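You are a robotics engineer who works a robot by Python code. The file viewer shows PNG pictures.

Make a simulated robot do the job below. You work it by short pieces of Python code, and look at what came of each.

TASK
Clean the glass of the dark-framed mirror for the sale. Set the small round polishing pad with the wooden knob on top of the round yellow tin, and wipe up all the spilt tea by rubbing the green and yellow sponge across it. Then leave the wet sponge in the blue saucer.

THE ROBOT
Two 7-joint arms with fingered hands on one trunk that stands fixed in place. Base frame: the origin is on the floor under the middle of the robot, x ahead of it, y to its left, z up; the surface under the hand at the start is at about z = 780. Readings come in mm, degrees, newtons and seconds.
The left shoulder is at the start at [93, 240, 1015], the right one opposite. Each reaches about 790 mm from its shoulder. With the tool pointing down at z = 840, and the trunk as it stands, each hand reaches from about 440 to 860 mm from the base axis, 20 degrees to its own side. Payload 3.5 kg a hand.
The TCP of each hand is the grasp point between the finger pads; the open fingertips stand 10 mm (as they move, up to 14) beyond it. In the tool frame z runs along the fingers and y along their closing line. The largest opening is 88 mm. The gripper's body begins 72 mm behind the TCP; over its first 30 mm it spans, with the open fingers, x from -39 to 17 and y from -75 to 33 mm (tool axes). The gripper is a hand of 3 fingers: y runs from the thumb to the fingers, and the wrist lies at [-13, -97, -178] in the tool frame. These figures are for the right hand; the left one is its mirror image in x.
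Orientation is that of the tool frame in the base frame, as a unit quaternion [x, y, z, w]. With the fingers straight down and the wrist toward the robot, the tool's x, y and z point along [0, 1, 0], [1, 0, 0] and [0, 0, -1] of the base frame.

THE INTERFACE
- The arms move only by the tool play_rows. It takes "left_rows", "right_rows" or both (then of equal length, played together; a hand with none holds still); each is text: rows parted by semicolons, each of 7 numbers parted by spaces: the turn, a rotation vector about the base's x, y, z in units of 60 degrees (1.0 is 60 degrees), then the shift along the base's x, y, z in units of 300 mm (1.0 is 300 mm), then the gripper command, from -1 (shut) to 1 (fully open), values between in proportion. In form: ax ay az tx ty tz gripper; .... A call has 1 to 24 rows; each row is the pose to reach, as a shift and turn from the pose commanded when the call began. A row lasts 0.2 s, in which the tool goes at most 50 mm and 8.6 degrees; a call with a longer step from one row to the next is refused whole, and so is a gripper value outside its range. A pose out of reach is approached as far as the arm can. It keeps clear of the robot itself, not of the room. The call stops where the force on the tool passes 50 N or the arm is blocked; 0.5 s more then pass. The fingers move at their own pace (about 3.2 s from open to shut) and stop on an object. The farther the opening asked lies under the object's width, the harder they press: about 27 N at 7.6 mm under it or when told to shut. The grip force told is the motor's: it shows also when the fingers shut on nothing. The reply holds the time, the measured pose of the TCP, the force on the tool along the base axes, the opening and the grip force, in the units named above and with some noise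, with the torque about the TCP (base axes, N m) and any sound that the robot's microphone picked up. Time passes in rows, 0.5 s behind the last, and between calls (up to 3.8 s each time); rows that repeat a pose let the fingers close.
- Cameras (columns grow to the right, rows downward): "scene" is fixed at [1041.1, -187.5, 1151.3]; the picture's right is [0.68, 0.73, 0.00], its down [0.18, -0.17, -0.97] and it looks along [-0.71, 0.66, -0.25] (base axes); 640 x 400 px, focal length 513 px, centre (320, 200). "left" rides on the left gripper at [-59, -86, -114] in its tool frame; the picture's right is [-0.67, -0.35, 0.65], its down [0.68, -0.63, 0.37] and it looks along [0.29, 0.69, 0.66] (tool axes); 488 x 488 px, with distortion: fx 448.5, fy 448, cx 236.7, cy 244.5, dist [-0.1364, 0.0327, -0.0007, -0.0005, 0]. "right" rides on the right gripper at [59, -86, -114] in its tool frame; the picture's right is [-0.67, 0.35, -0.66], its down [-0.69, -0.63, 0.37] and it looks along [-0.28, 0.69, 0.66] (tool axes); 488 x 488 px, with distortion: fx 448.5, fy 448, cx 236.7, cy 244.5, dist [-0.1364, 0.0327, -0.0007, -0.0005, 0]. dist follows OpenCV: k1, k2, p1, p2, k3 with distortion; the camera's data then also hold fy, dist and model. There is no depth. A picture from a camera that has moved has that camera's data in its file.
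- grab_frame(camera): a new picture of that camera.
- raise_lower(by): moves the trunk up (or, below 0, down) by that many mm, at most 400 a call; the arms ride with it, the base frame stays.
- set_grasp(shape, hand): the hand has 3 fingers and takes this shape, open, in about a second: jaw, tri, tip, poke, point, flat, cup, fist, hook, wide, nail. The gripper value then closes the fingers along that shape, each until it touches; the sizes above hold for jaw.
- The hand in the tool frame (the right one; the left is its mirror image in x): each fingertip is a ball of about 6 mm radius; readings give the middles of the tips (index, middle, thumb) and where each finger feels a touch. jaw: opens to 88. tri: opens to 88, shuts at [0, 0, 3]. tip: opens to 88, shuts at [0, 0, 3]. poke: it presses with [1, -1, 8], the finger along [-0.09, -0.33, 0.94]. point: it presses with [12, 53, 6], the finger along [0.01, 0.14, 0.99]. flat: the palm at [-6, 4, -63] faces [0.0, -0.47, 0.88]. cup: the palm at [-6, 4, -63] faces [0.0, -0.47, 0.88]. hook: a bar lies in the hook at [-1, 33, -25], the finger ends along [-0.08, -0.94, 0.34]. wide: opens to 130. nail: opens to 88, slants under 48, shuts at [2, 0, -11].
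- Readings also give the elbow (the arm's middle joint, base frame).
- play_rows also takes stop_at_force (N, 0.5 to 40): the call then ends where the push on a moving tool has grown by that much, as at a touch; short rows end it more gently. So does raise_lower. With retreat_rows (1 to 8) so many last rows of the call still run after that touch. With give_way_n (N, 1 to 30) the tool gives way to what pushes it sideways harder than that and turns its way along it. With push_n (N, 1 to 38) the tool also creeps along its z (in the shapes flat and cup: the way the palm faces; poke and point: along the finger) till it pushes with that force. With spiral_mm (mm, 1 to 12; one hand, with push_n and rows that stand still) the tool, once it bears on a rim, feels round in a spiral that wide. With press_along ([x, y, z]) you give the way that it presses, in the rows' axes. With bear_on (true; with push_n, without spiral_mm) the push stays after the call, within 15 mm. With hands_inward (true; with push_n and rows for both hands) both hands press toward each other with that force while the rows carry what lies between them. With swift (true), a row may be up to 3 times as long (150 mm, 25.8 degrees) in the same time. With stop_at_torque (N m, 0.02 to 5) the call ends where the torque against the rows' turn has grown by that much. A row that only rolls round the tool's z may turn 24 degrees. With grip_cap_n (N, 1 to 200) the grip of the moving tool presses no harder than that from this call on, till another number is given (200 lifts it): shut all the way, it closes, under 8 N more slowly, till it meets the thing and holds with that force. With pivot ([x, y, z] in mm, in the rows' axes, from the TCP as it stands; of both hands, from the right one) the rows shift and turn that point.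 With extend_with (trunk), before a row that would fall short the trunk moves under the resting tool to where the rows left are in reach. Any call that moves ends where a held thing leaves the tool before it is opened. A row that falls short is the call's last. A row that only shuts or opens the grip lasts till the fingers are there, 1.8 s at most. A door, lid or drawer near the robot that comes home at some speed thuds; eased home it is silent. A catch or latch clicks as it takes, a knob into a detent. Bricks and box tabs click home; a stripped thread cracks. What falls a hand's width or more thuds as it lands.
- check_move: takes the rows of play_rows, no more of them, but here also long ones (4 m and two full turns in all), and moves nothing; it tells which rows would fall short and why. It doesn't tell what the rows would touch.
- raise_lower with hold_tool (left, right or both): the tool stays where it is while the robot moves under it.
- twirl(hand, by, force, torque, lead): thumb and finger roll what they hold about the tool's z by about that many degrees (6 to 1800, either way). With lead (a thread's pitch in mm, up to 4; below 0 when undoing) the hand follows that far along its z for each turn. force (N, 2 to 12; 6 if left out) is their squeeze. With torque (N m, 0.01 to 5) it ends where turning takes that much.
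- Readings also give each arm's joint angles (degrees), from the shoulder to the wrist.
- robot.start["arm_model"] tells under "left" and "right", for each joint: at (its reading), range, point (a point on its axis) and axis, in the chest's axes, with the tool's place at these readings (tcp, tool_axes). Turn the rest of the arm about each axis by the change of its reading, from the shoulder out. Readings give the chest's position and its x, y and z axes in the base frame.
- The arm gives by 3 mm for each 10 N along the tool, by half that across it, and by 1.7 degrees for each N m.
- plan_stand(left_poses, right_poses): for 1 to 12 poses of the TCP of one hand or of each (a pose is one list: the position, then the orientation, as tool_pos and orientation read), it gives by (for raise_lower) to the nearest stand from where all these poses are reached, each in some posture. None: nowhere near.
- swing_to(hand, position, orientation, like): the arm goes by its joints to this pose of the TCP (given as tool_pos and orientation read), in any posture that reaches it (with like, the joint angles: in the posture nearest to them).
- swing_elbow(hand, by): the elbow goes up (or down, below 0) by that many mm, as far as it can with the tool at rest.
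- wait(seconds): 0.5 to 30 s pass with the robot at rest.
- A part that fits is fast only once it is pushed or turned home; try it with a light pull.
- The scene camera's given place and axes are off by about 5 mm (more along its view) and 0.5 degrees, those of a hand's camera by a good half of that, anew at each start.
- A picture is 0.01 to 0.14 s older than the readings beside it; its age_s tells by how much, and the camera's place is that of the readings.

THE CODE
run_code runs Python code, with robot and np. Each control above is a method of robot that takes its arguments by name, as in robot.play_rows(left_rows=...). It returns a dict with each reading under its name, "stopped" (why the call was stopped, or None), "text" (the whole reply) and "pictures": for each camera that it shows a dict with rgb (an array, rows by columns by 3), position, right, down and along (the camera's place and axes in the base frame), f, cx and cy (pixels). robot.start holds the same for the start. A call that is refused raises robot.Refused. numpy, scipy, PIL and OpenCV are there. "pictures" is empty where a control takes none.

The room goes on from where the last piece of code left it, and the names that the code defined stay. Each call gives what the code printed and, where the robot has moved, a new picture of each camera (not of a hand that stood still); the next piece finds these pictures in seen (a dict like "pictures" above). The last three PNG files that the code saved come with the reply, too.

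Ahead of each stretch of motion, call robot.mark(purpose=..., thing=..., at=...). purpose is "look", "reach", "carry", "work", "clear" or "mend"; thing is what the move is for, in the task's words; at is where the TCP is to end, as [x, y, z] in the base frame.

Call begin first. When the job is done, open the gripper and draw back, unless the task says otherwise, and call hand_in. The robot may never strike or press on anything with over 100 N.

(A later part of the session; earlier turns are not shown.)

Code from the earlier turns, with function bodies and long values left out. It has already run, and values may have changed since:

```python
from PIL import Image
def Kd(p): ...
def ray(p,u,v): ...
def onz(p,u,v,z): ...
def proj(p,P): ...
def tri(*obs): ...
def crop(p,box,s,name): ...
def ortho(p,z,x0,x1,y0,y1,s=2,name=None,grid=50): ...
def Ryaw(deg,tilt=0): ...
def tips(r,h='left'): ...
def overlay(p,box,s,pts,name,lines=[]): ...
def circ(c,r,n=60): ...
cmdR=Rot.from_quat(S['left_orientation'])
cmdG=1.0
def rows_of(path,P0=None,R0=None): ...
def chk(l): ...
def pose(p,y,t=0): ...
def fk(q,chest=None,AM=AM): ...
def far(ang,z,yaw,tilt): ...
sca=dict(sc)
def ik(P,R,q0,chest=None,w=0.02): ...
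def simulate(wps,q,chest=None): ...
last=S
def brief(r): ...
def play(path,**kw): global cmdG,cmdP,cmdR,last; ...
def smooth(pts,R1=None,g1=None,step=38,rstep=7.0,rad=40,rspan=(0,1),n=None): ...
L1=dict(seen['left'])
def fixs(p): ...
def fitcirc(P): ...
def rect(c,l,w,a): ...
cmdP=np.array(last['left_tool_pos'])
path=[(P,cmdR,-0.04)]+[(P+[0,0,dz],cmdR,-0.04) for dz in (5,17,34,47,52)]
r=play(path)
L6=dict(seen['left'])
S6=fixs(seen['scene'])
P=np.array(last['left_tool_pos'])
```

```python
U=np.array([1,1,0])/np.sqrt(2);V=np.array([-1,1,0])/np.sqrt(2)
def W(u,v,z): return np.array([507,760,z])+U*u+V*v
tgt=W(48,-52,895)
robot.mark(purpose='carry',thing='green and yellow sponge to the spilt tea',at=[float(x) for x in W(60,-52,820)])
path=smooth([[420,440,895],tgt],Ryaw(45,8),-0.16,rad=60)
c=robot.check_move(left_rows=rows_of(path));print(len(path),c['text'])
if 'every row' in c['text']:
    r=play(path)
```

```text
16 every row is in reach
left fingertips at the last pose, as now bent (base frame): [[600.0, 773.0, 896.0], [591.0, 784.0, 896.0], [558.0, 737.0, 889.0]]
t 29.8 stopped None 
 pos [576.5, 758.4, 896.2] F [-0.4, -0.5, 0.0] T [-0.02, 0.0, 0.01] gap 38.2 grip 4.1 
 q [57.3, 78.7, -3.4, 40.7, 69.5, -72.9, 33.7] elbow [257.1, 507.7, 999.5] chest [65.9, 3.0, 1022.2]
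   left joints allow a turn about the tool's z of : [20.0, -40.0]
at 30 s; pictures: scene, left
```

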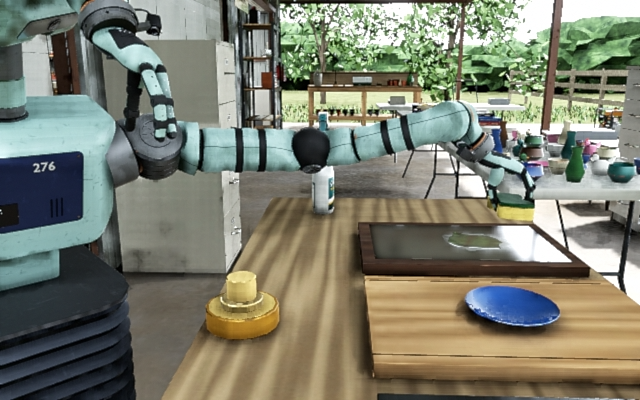

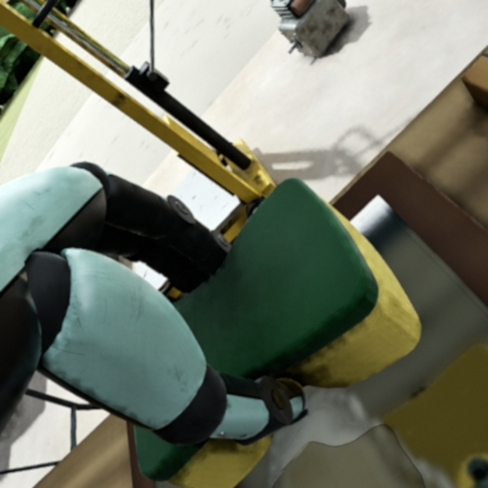

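```python
L7=dict(seen['left'])
ortho(L7,800,480,760,660,900,4,'a.png',grid=20)
r=robot.raise_lower(by=-60);last=r;brief(r);print(r['chest axes'],r['right_tool_pos'],r['left_orientation'],cmdR.as_quat())
cmdP=np.array(r['left_tool_pos'])
for u,v in((60,-52),(75,-52),(90,-52),(60,55),(75,55),(90,55)):
    print(u,v,robot.check_move(left_rows=rows_of([(W(u,v,818),cmdR,cmdG)]))['text'].split('\n')[0])
```

```text
t 31.1 stopped None 
 pos [573.6, 757.9, 838.4] F [0.4, -0.9, 0.1] T [0.0, 0.02, 0.0] gap 36.4 grip 0.7 
 q [49.2, 81.3, 15.4, 50.9, 70.1, -81.6, 37.1] elbow [257.8, 516.9, 909.2] chest [98.2, 2.4, 949.3]
[[0.9096, -0.0009, -0.4155], [0.0, 1.0, -0.0021], [0.4155, 0.0019, 0.9096]] [459.7, 75.9, 1026.7] [0.381, 0.922, 0.063, 0.027] [0.4 0.9 0.1 0. ]
60 -52 every row is in reach
75 -52 every row is in reach
90 -52 left hand would fall short: row 1 (row 1: the arm is stretched; short by 5.0 mm and 0.0 degrees; the last pose is in reach with the trunk moved by -50.0 mm; with extend_with the robot looks for a place from which the rows are in reach)
60 55 every row is in reach
75 55 left hand would fall short: row 1 (row 1: the arm is stretched; short by 26.0 mm and 0.0 degrees; no clear posture reaches the last pose from here; it does with the tool turned by [30.0, 0.0, 3.0] degrees about the base axes; with extend_with the robot looks for a place from which the rows are in reach)
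90 55 left hand would fall short: row 1 (row 1: the arm is stretched; short by 46.0 mm and 0.0 degrees; no clear posture reaches the last pose from here; with extend_with the robot looks for a place from which the rows are in reach)
at 31 s; pictures: scene, right, left, a.png
```

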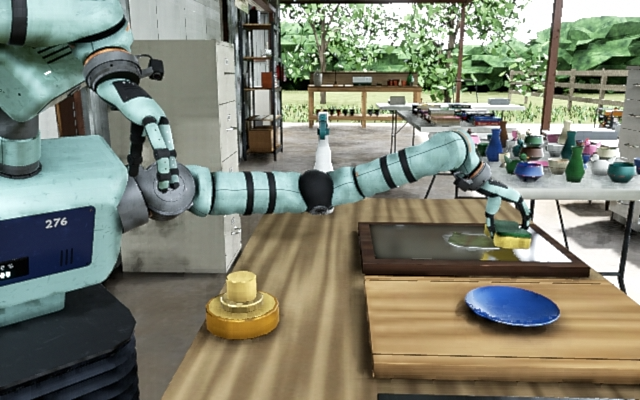

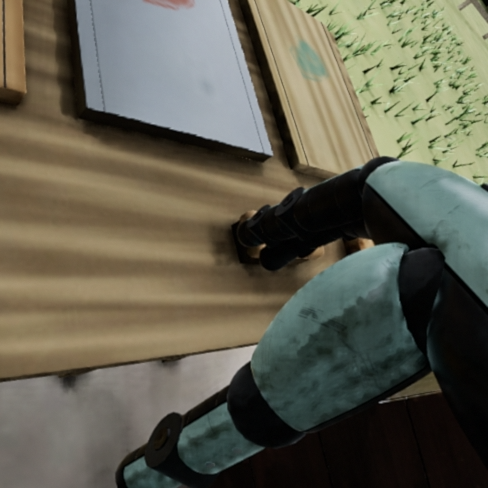

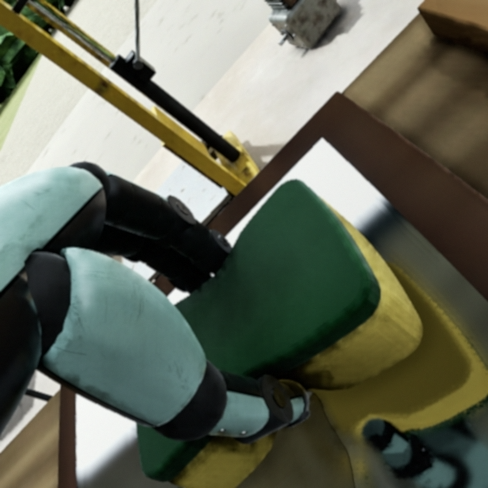

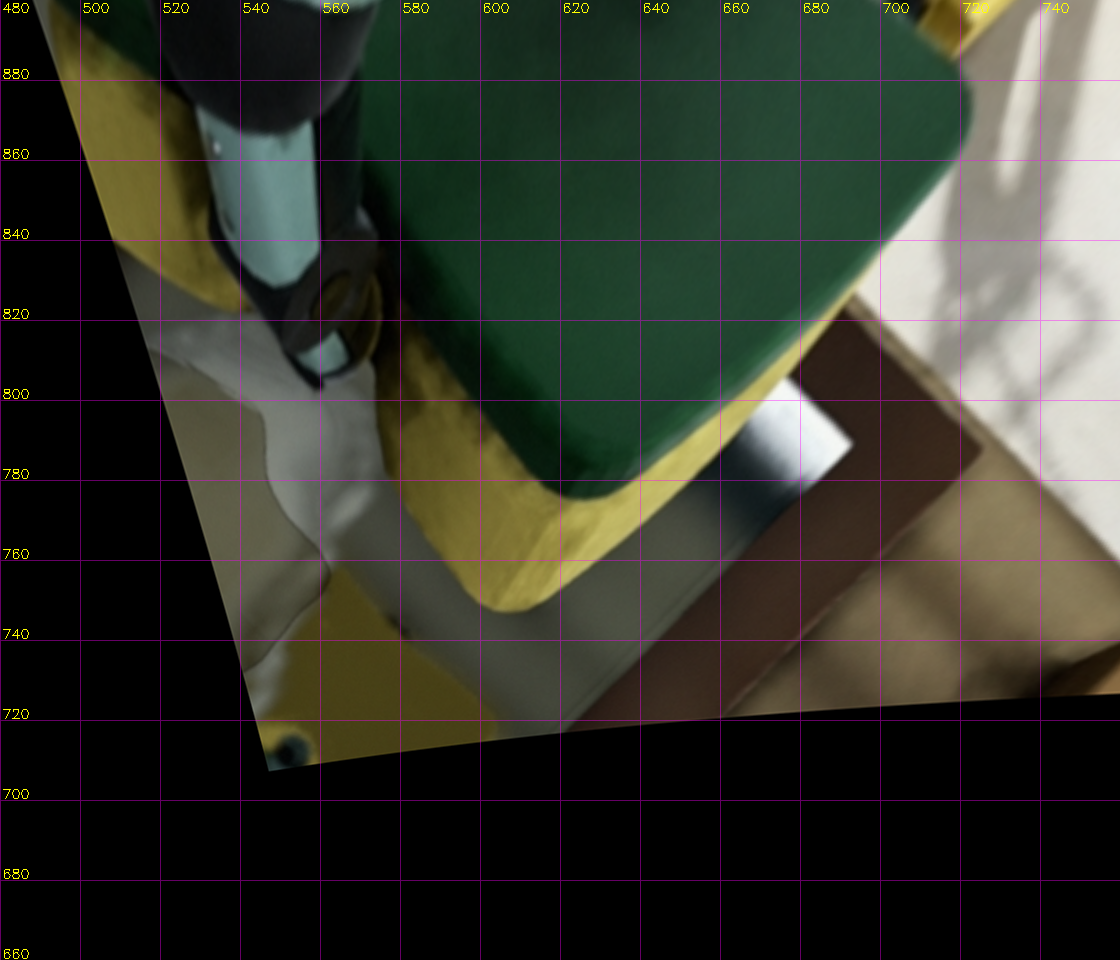

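```python
simulate([(W(62,-52,818),(45,8)),(W(54,55,818),(45,8)),(W(0,55,818),(45,8)),(W(0,-52,818),(45,8)),(W(-55,-52,818),(45,8)),(W(-55,60,818),(45,8))],last['left_joint angles'],last)
robot.mark(purpose='work',thing='wipe up the spilt tea with the sponge',at=[float(x) for x in W(62,-52,818)])
path=[(W(54,-52,832),cmdR,-0.2),(W(61,-52,826),cmdR,-0.2)]+[(W(62,-52,z),cmdR,-0.2) for z in (822,819,816,813)]
r=play(path,stop_at_force=2.5)
print(tips(r))
```

```text
[587.6 767.1 818. ] (45, 8) q [ 57.3  78.6  10.3  41.4  65.7 -75.3  30.3] err 0.0 elbow [283.5 508.4 907.7]
[506.3 837.1 818. ] (45, 8) q [ 55.9  84.5  17.3  24.1  71.8 -69.3   8.1] err 0.0 elbow [265.  518.1 934.7]
[468.1 798.9 818. ] (45, 8) q [ 16.2  79.2  44.2  59.2  76.9 -79.8  29.9] err 0.0 elbow [175.6 537.1 886.4]
[543.8 723.2 818. ] (45, 8) q [ 25.4  80.3  27.7  70.3  73.7 -83.4  49.5] err 0.0 elbow [203.2 532.6 886.6]
[504.9 684.3 818. ] (45, 8) q [ 10.9  75.2  41.5  88.3  75.  -92.4  59.4] err 0.0 elbow [157.6 534.8 865.6]
[425.7 763.5 818. ] (45, 8) q [  4.4  70.3  58.2  78.7  77.1 -90.   38.7] err 0.0 elbow [126.3 532.1 852.3]
t 33.3 stopped stopped in row 6 (left hand): the force on the tool changed by as much as was asked; the commanded pose now lies on the row's line, as far along as the tool got 
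 pos [591.0, 766.1, 818.1] F [-0.4, -0.2, 0.9] T [0.0, 0.0, 0.01] gap 36.6 grip 3.2 
 q [56.5, 78.9, 10.8, 43.1, 66.0, -76.2, 31.6] elbow [281.0, 509.0, 905.6] chest [99.9, 2.8, 948.5]
   left joints allow a turn about the tool's z of : [20.0, -50.0]
   stopped in row 6 (left hand) : the force on the tool changed by as much as was asked; the commanded pose now lies on the row's line, as far along as the tool got
[[611.3 779.5 819.4]
 [603.5 791.2 817.1]
 [574.2 749.6 812.7]]
at 33 s; pictures: scene, left
```

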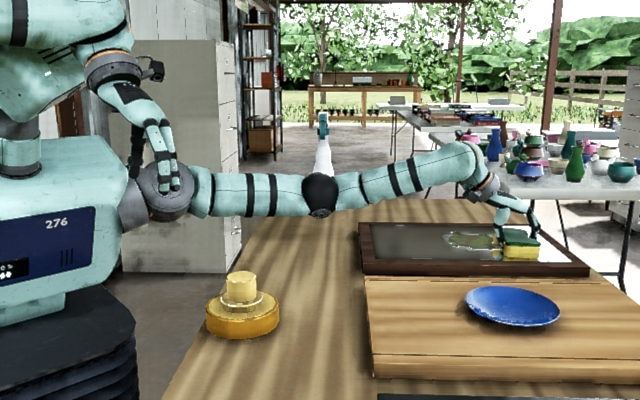

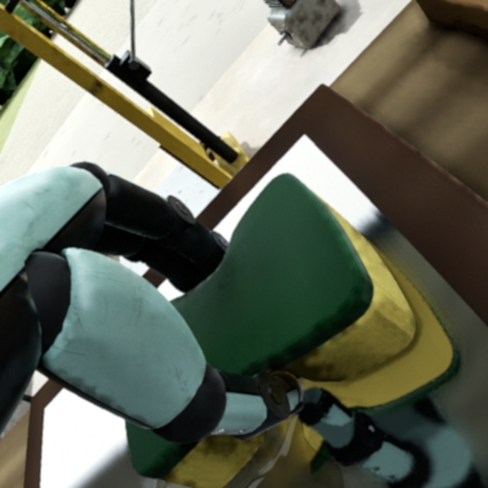

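```python
def lanes(uv,z,g,step=20):
    out=[];p=cmdP.copy();p[2]=z
    for u,v in uv:
        q=W(u,v,z);n=int(np.ceil(np.linalg.norm(q-p)/step))
        out+=[(p+(q-p)*k/n,cmdR,g) for k in range(1,n+1)];p=q
    return out
robot.mark(purpose='work',thing='wipe up the spilt tea with the sponge',at=[float(x) for x in W(2,58,818)])
path=[(cmdP,cmdR,-0.3)]+lanes([(62,0),(53,52),(28,54),(32,-50),(4,-50),(2,58)],cmdP[2],-0.3)
print(len(path))
path=path if len(path)<=24 else [(cmdP,cmdR,-0.3)]+lanes([(62,0),(53,52),(28,54),(32,-50),(4,-50),(2,58)],cmdP[2],-0.3,22)
r=play(path,push_n=3.5,press_along=[0,0,-1])
print(tips(r))
```

```text
23
t 39.6 stopped None 
 pos [466.2, 802.0, 815.4] F [0.9, -0.4, 3.3] T [-0.02, -0.04, -0.06] gap 29.7 grip 2.1 
 q [14.2, 79.4, 45.4, 59.6, 77.7, -79.2, 29.7] elbow [173.9, 536.2, 885.8] chest [98.0, 2.0, 950.4]
   left_touch : [None, None, [-3.3, -23.7, 10.0]]
   left joints allow a turn about the tool's z of : [40.0, -90.0]
[[485.2 814.3 814.3]
 [476.5 824.6 815.9]
 [451.9 787.  809.3]]
at 40 s; pictures: scene, left
```

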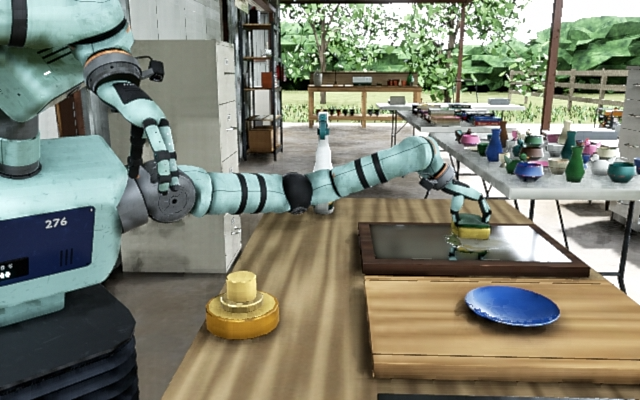

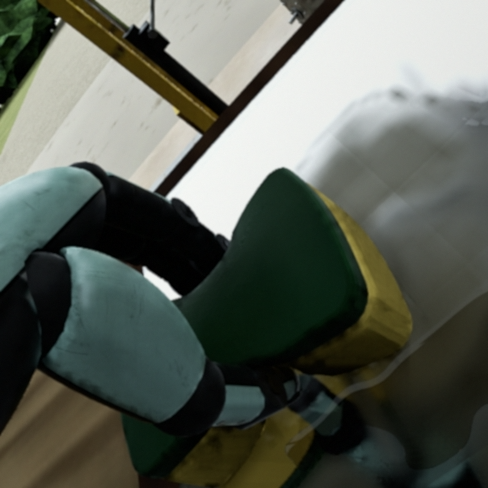

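```python
def avg(cam,n=5):
    fr=[robot.grab_frame(camera=cam)['pictures'][cam] for i in range(n)]
    p=dict(fr[-1]);p['rgb']=np.mean([f['rgb'] for f in fr],0).round().astype(np.uint8)
    return fixs(p) if cam=='scene' else p
def gam(p,g=0.6):
    p=dict(p);p['rgb']=(255*(p['rgb']/255.)**g).astype(np.uint8);return p
L8=avg('left');S8=avg('scene')
crop(gam(L8),(100,60,488,488),3,'a.png')
crop(S8,(420,190,540,270),12,'b.png')
ortho(gam(L8,0.8),801,380,640,630,890,4,'c.png',grid=20)
```

```text
at 40 s; pictures: a.png, b.png, c.png
```

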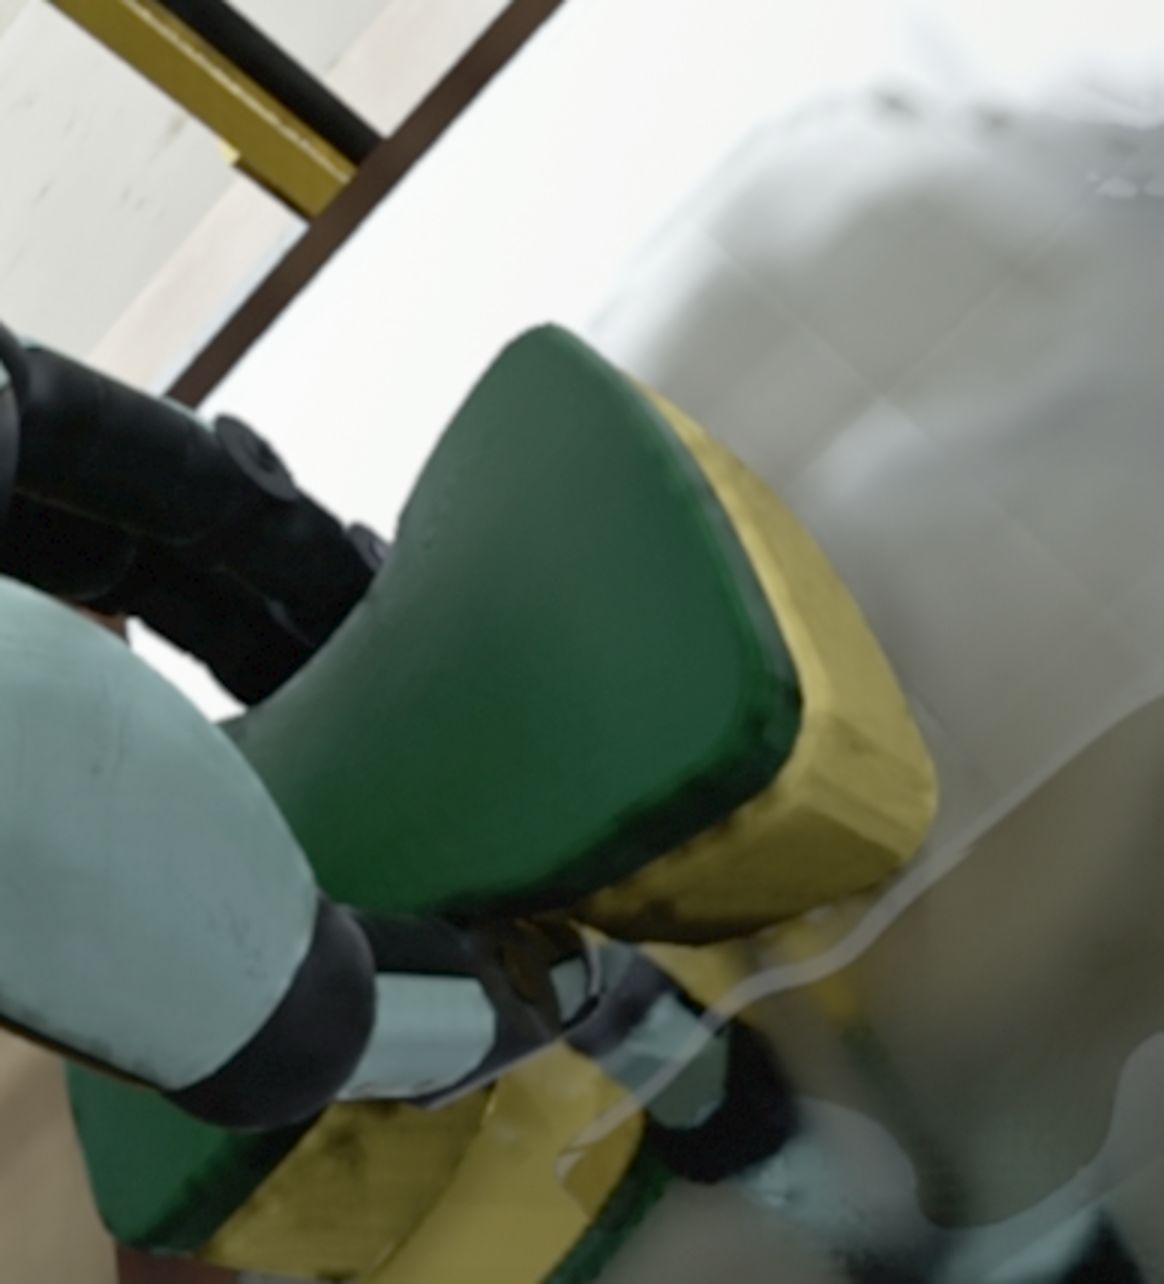

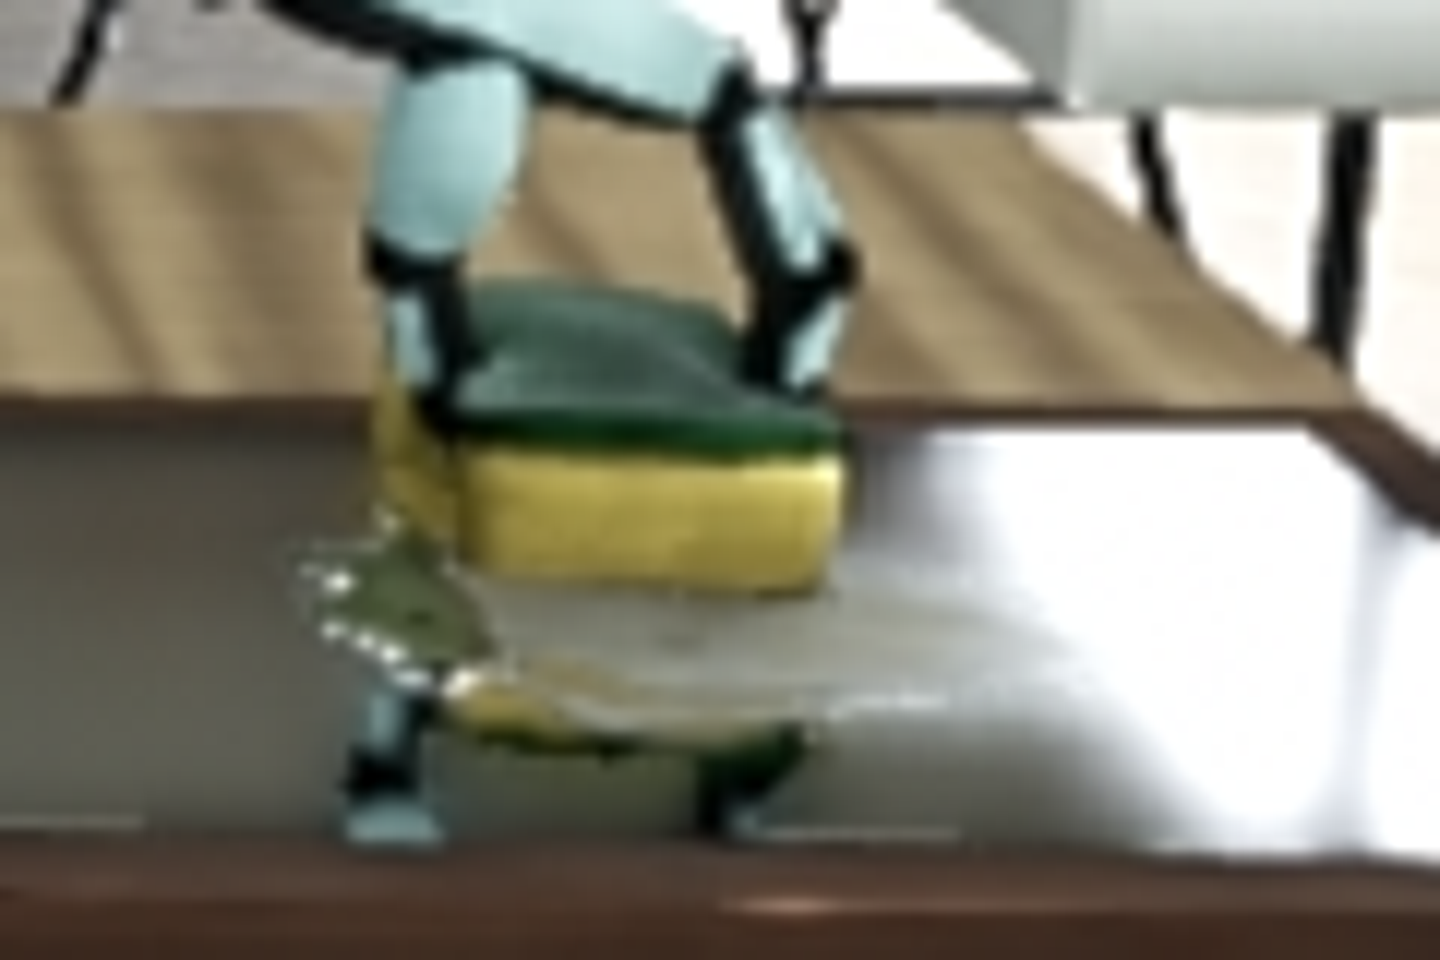

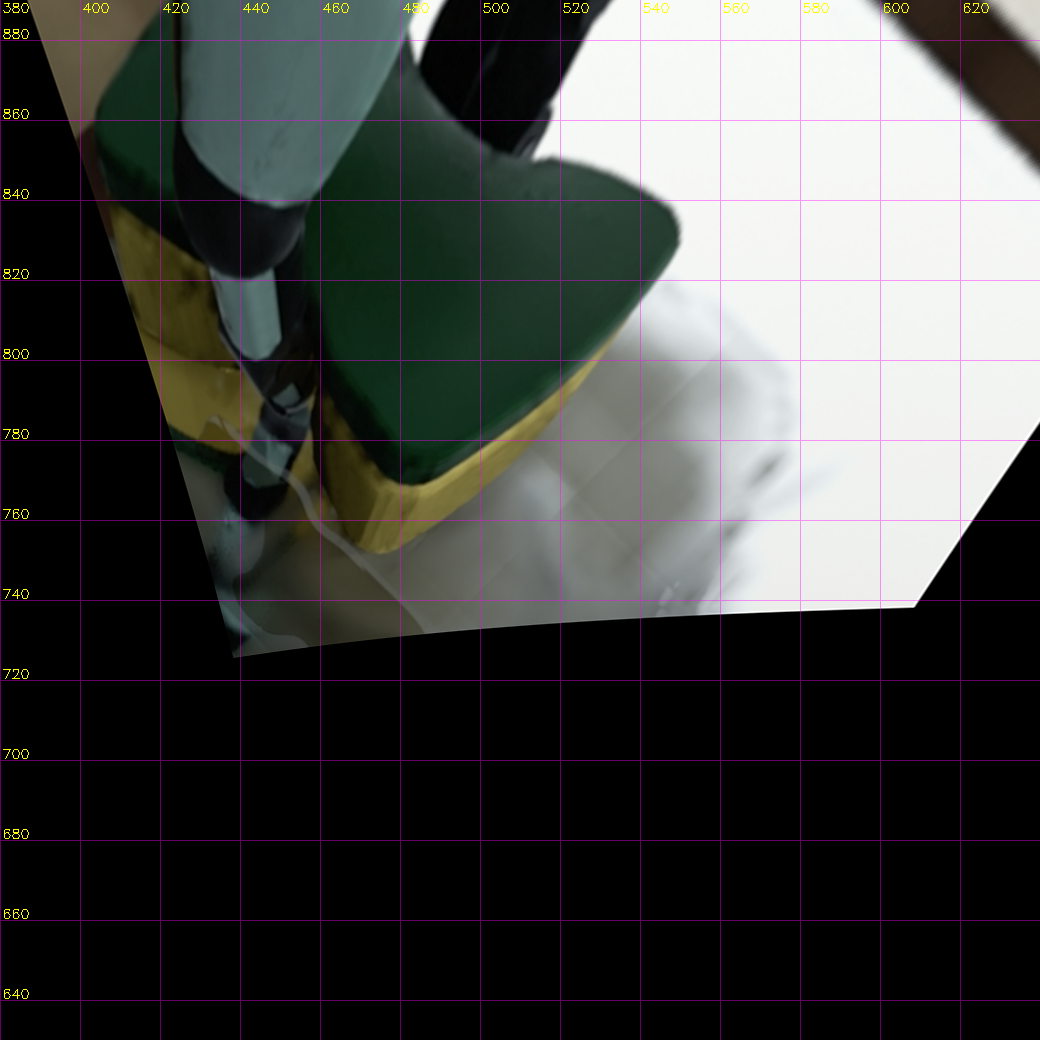

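```python
toUV=lambda P:(round(float((P-W(0,0,0))@U),1),round(float((P-W(0,0,0))@V),1))
print([toUV(onz(S8,420+a/12-.5,190+b/12-.5,802)) for a,b in((290,550),(320,630),(400,680),(460,695),(495,640),(385,515))])
R5=Ryaw(45,5)
simulate([(W(-25,64,816),(45,5)),(W(-25,-52,816),(45,5)),(W(-48,-52,816),(45,5)),(W(-48,64,816),(45,5)),(W(-70,60,816),(45,5)),(W(-70,-45,816),(45,5))],last['left_joint angles'],last)
robot.mark(purpose='work',thing='wipe up the spilt tea with the sponge',at=[float(x) for x in W(-70,-48,816)])
path=lanes([(-25,62),(-25,-52),(-48,-52),(-48,62),(-70,58),(-70,-48)],cmdP[2],-0.3,21)
path=[(p,Ryaw(45,max(5,8-1.5*(i+1))),g) for i,(p,R,g) in enumerate(path)]
print(len(path))
r=play(path,push_n=3.0,press_along=[0,0,-1])
print(tips(r))
```

```text
[(-61.4, 30.8), (-65.0, -14.4), (-56.6, -40.5), (-48.1, -47.8), (-35.6, -18.7), (-39.7, 52.5)]
[444.1 787.6 816. ] (45, 5) q [  9.4  77.9  49.7  64.1  80.3 -85.1  33.1] err 0.0 elbow [154.9 538.1 884.6]
[526.1 705.6 816. ] (45, 5) q [ 17.8  81.4  31.5  75.7  78.7 -87.   54.3] err 0.0 elbow [184.  536.3 893.6]
[509.8 689.3 816. ] (45, 5) q [ 11.5  79.1  37.8  83.1  79.1 -90.7  58.5] err 0.0 elbow [164.9 537.3 884.9]
[427.8 771.3 816. ] (45, 5) q [  4.7  74.   55.4  72.6  80.3 -89.4  37.2] err 0.0 elbow [134.3 535.9 870.1]
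[415.1 752.9 816. ] (45, 5) q [  0.7  70.8  59.   80.3  81.1 -92.8  41.5] err 0.0 elbow [115.8 533.  859.9]
[489.3 678.7 816. ] (45, 5) q [  5.8  76.4  44.   89.4  79.8 -93.8  61. ] err 0.0 elbow [144.7 537.1 876.6]
24
t 44.9 stopped None 
 pos [491.4, 676.7, 814.8] F [-1.1, 0.7, 2.1] T [0.04, -0.03, 0.03] gap 33.3 grip 8.1 
 q [3.8, 77.4, 44.7, 90.7, 80.4, -93.5, 62.7] elbow [140.0, 538.8, 880.7] chest [98.0, 2.2, 950.4]
   left joints allow a turn about the tool's z of : [90.0, -80.0]
[[512.  690.3 814.3]
 [501.2 700.8 813.6]
 [474.7 661.8 809.8]]
at 45 s; pictures: scene, left
```

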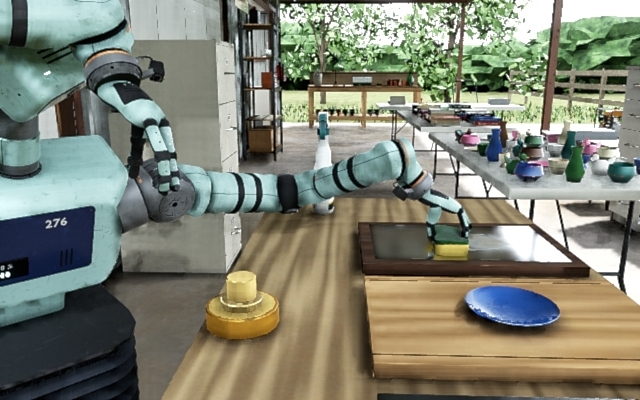

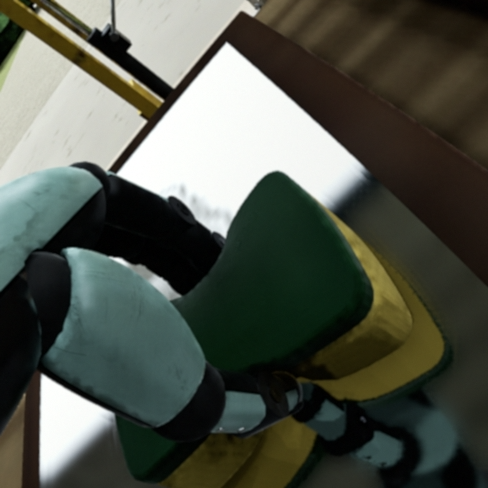

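```python
L9=avg('left');S9=avg('scene')
crop(gam(L9),(0,100,488,488),3,'a.png')
crop(S9,(410,190,540,270),12,'b.png')
```

```text
at 45 s; pictures: a.png, b.png
```

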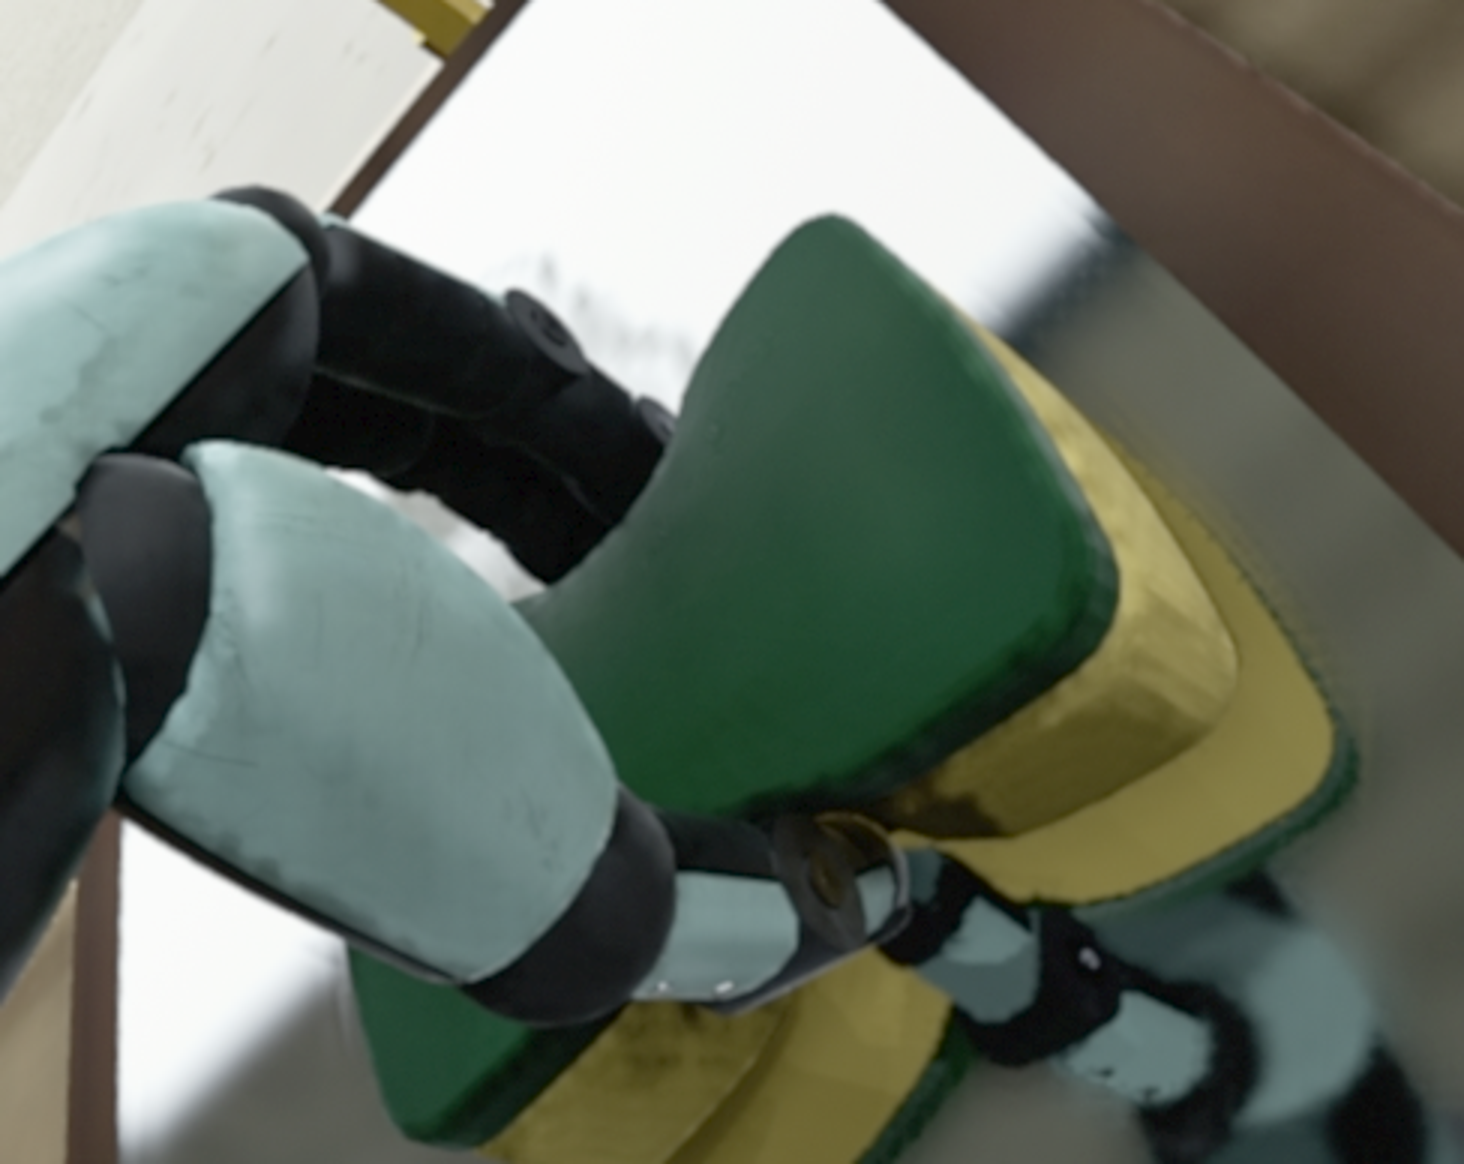

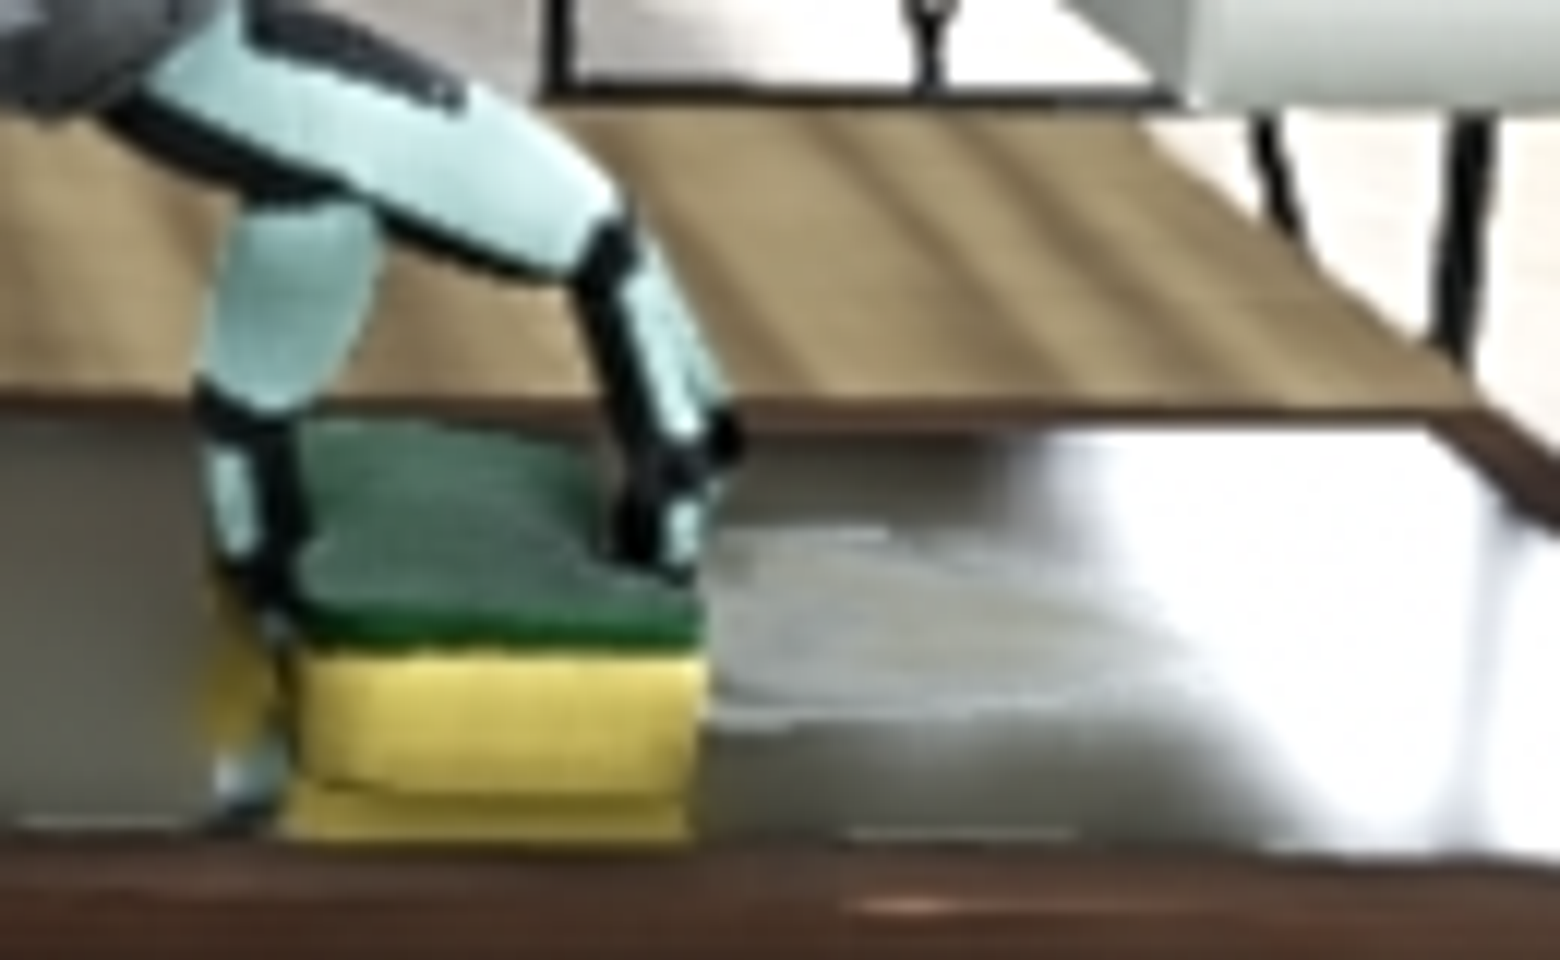

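```python
box=(435,225,520,258)
ims=[np.array(Image.fromarray(p['rgb']).crop(box).resize((85*14,33*14),Image.BICUBIC)) for p in (sca,S8,S9)]
Image.fromarray(np.vstack(ims)).save('a.png')
for p in (sca,S9):
    print(p['rgb'][247:252,469:478].mean(2).round());print(p['rgb'][243:248,501:508].mean(2).round(),p['rgb'][252:256,480:486].mean())
a=ortho(L1,802,480,600,720,840,6,grid=0);b=ortho(L8,802,480,600,720,840,6,grid=0)
Image.fromarray(np.hstack([a,b])).save('b.png')
```

```text
[[203. 214. 214. 222. 220. 214. 209. 204. 193.]
 [169. 160. 153. 154. 154. 154. 155. 158. 169.]
 [161. 160. 159. 157. 158. 158. 159. 158. 160.]
 [133. 139. 141. 140. 140. 137. 128. 107. 103.]
 [ 90.  89.  88.  86.  87.  88.  87.  82.  85.]]
[[175. 194. 200. 204. 209. 215. 221.]
 [194. 196. 199. 204. 210. 215. 222.]
 [189. 194. 199. 205. 211. 219. 232.]
 [190. 200. 203. 204. 210. 218. 229.]
 [181. 189. 199. 196. 199. 203. 209.]] 95.02777777777777
[[116. 107. 121. 129. 137. 145. 151. 156. 157.]
 [146. 128. 126. 123. 126. 131. 136. 143. 145.]
 [157. 157. 156. 156. 156. 156. 155. 155. 155.]
 [108. 125. 130. 129. 134. 133. 123. 103. 102.]
 [ 64.  75.  77.  76.  80.  83.  82.  79.  83.]]
[[191. 194. 199. 202. 208. 215. 221.]
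 [191. 193. 199. 203. 209. 215. 222.]
 [185. 192. 198. 204. 210. 219. 231.]
 [189. 199. 202. 205. 211. 219. 228.]
 [188. 189. 198. 195. 199. 204. 209.]] 94.875
at 45 s; pictures: a.png, b.png
```

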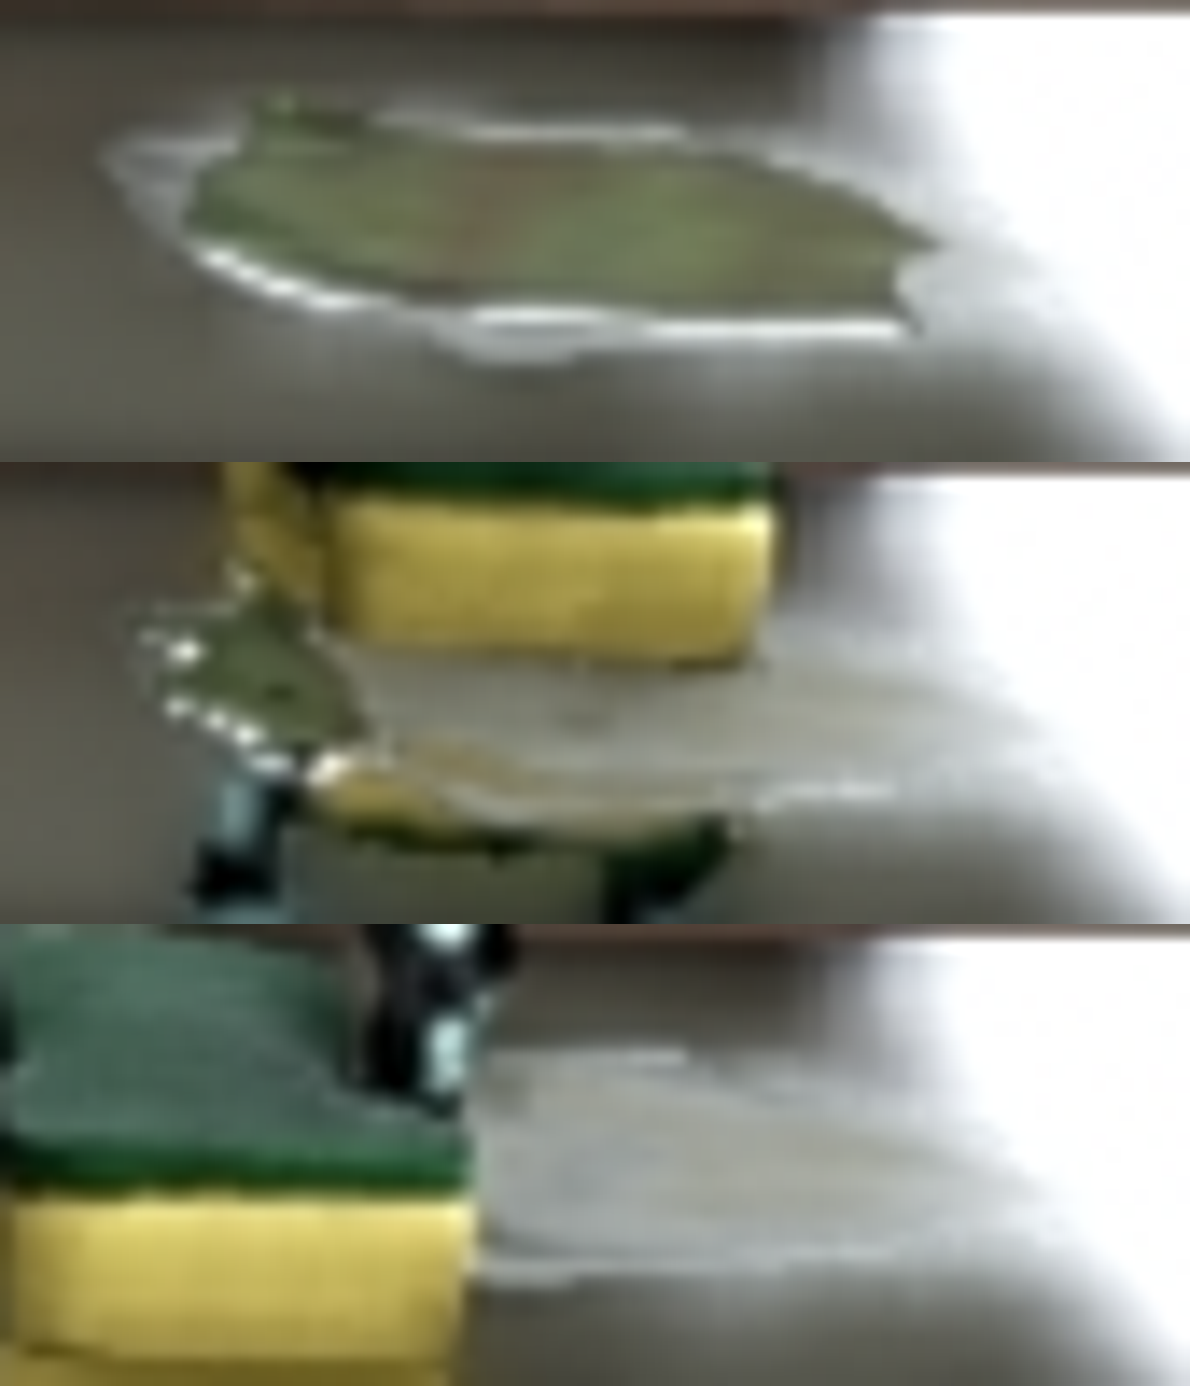

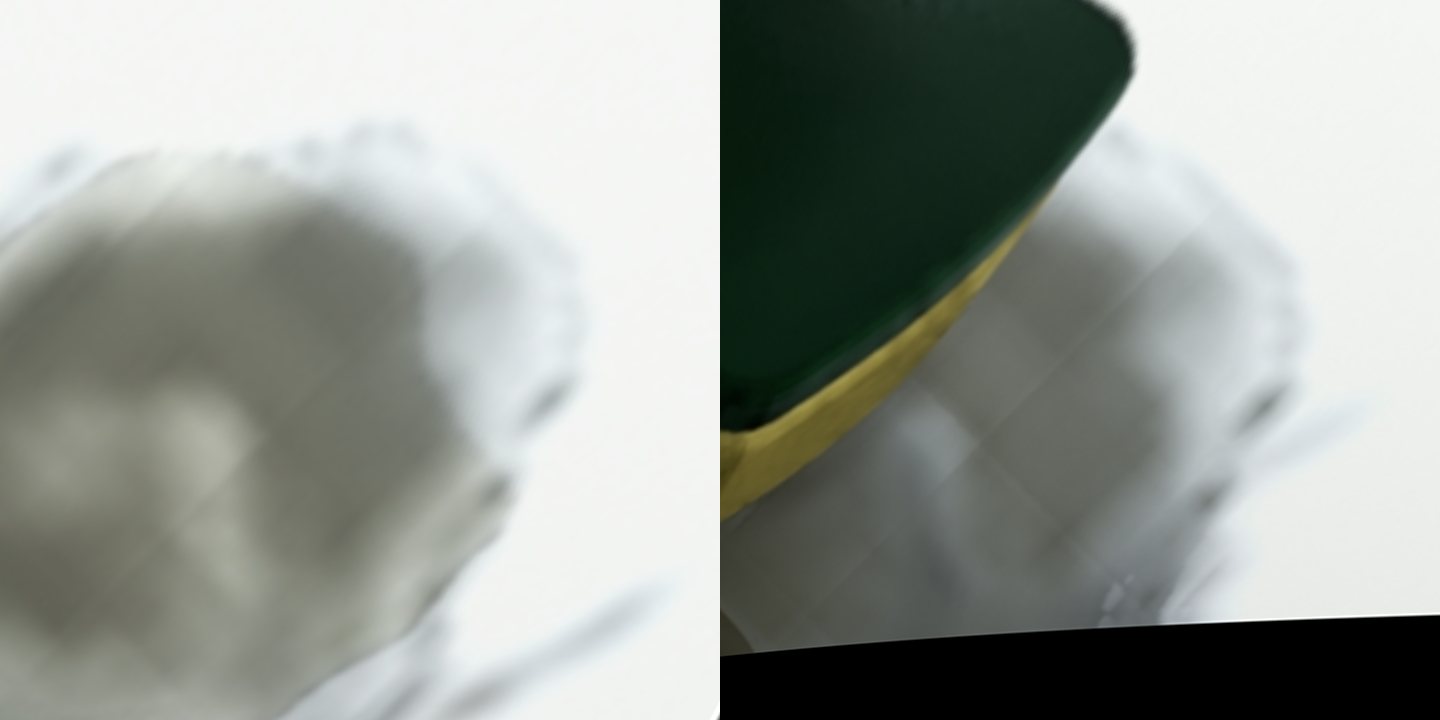

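```python
robot.mark(purpose='carry',thing='wet sponge to the blue saucer',at=[725,495,825])
r=play(smooth([[cmdP[0],cmdP[1],870],[590,598,895]],Ryaw(35,7),rad=35,step=26,rspan=(0.15,1)))
S10=avg('scene');L10=avg('left')
crop(S10,(350,205,600,285),6,'a.png')
crop(S10,(425,222,525,262),15,'b.png')
```

```text
t 47.2 stopped None 
 pos [590.5, 598.9, 893.8] F [0.0, -0.2, -0.6] T [0.03, -0.03, -0.03] gap 31.5 grip 3.9 
 q [20.2, 105.5, 13.8, 83.9, 96.6, -77.5, 64.3] elbow [202.3, 524.4, 1008.7] chest [99.0, 2.9, 949.2]
   left joints allow a turn about the tool's z of : [90.0, -90.0]
at 47 s; pictures: scene, left, a.png, b.png
```

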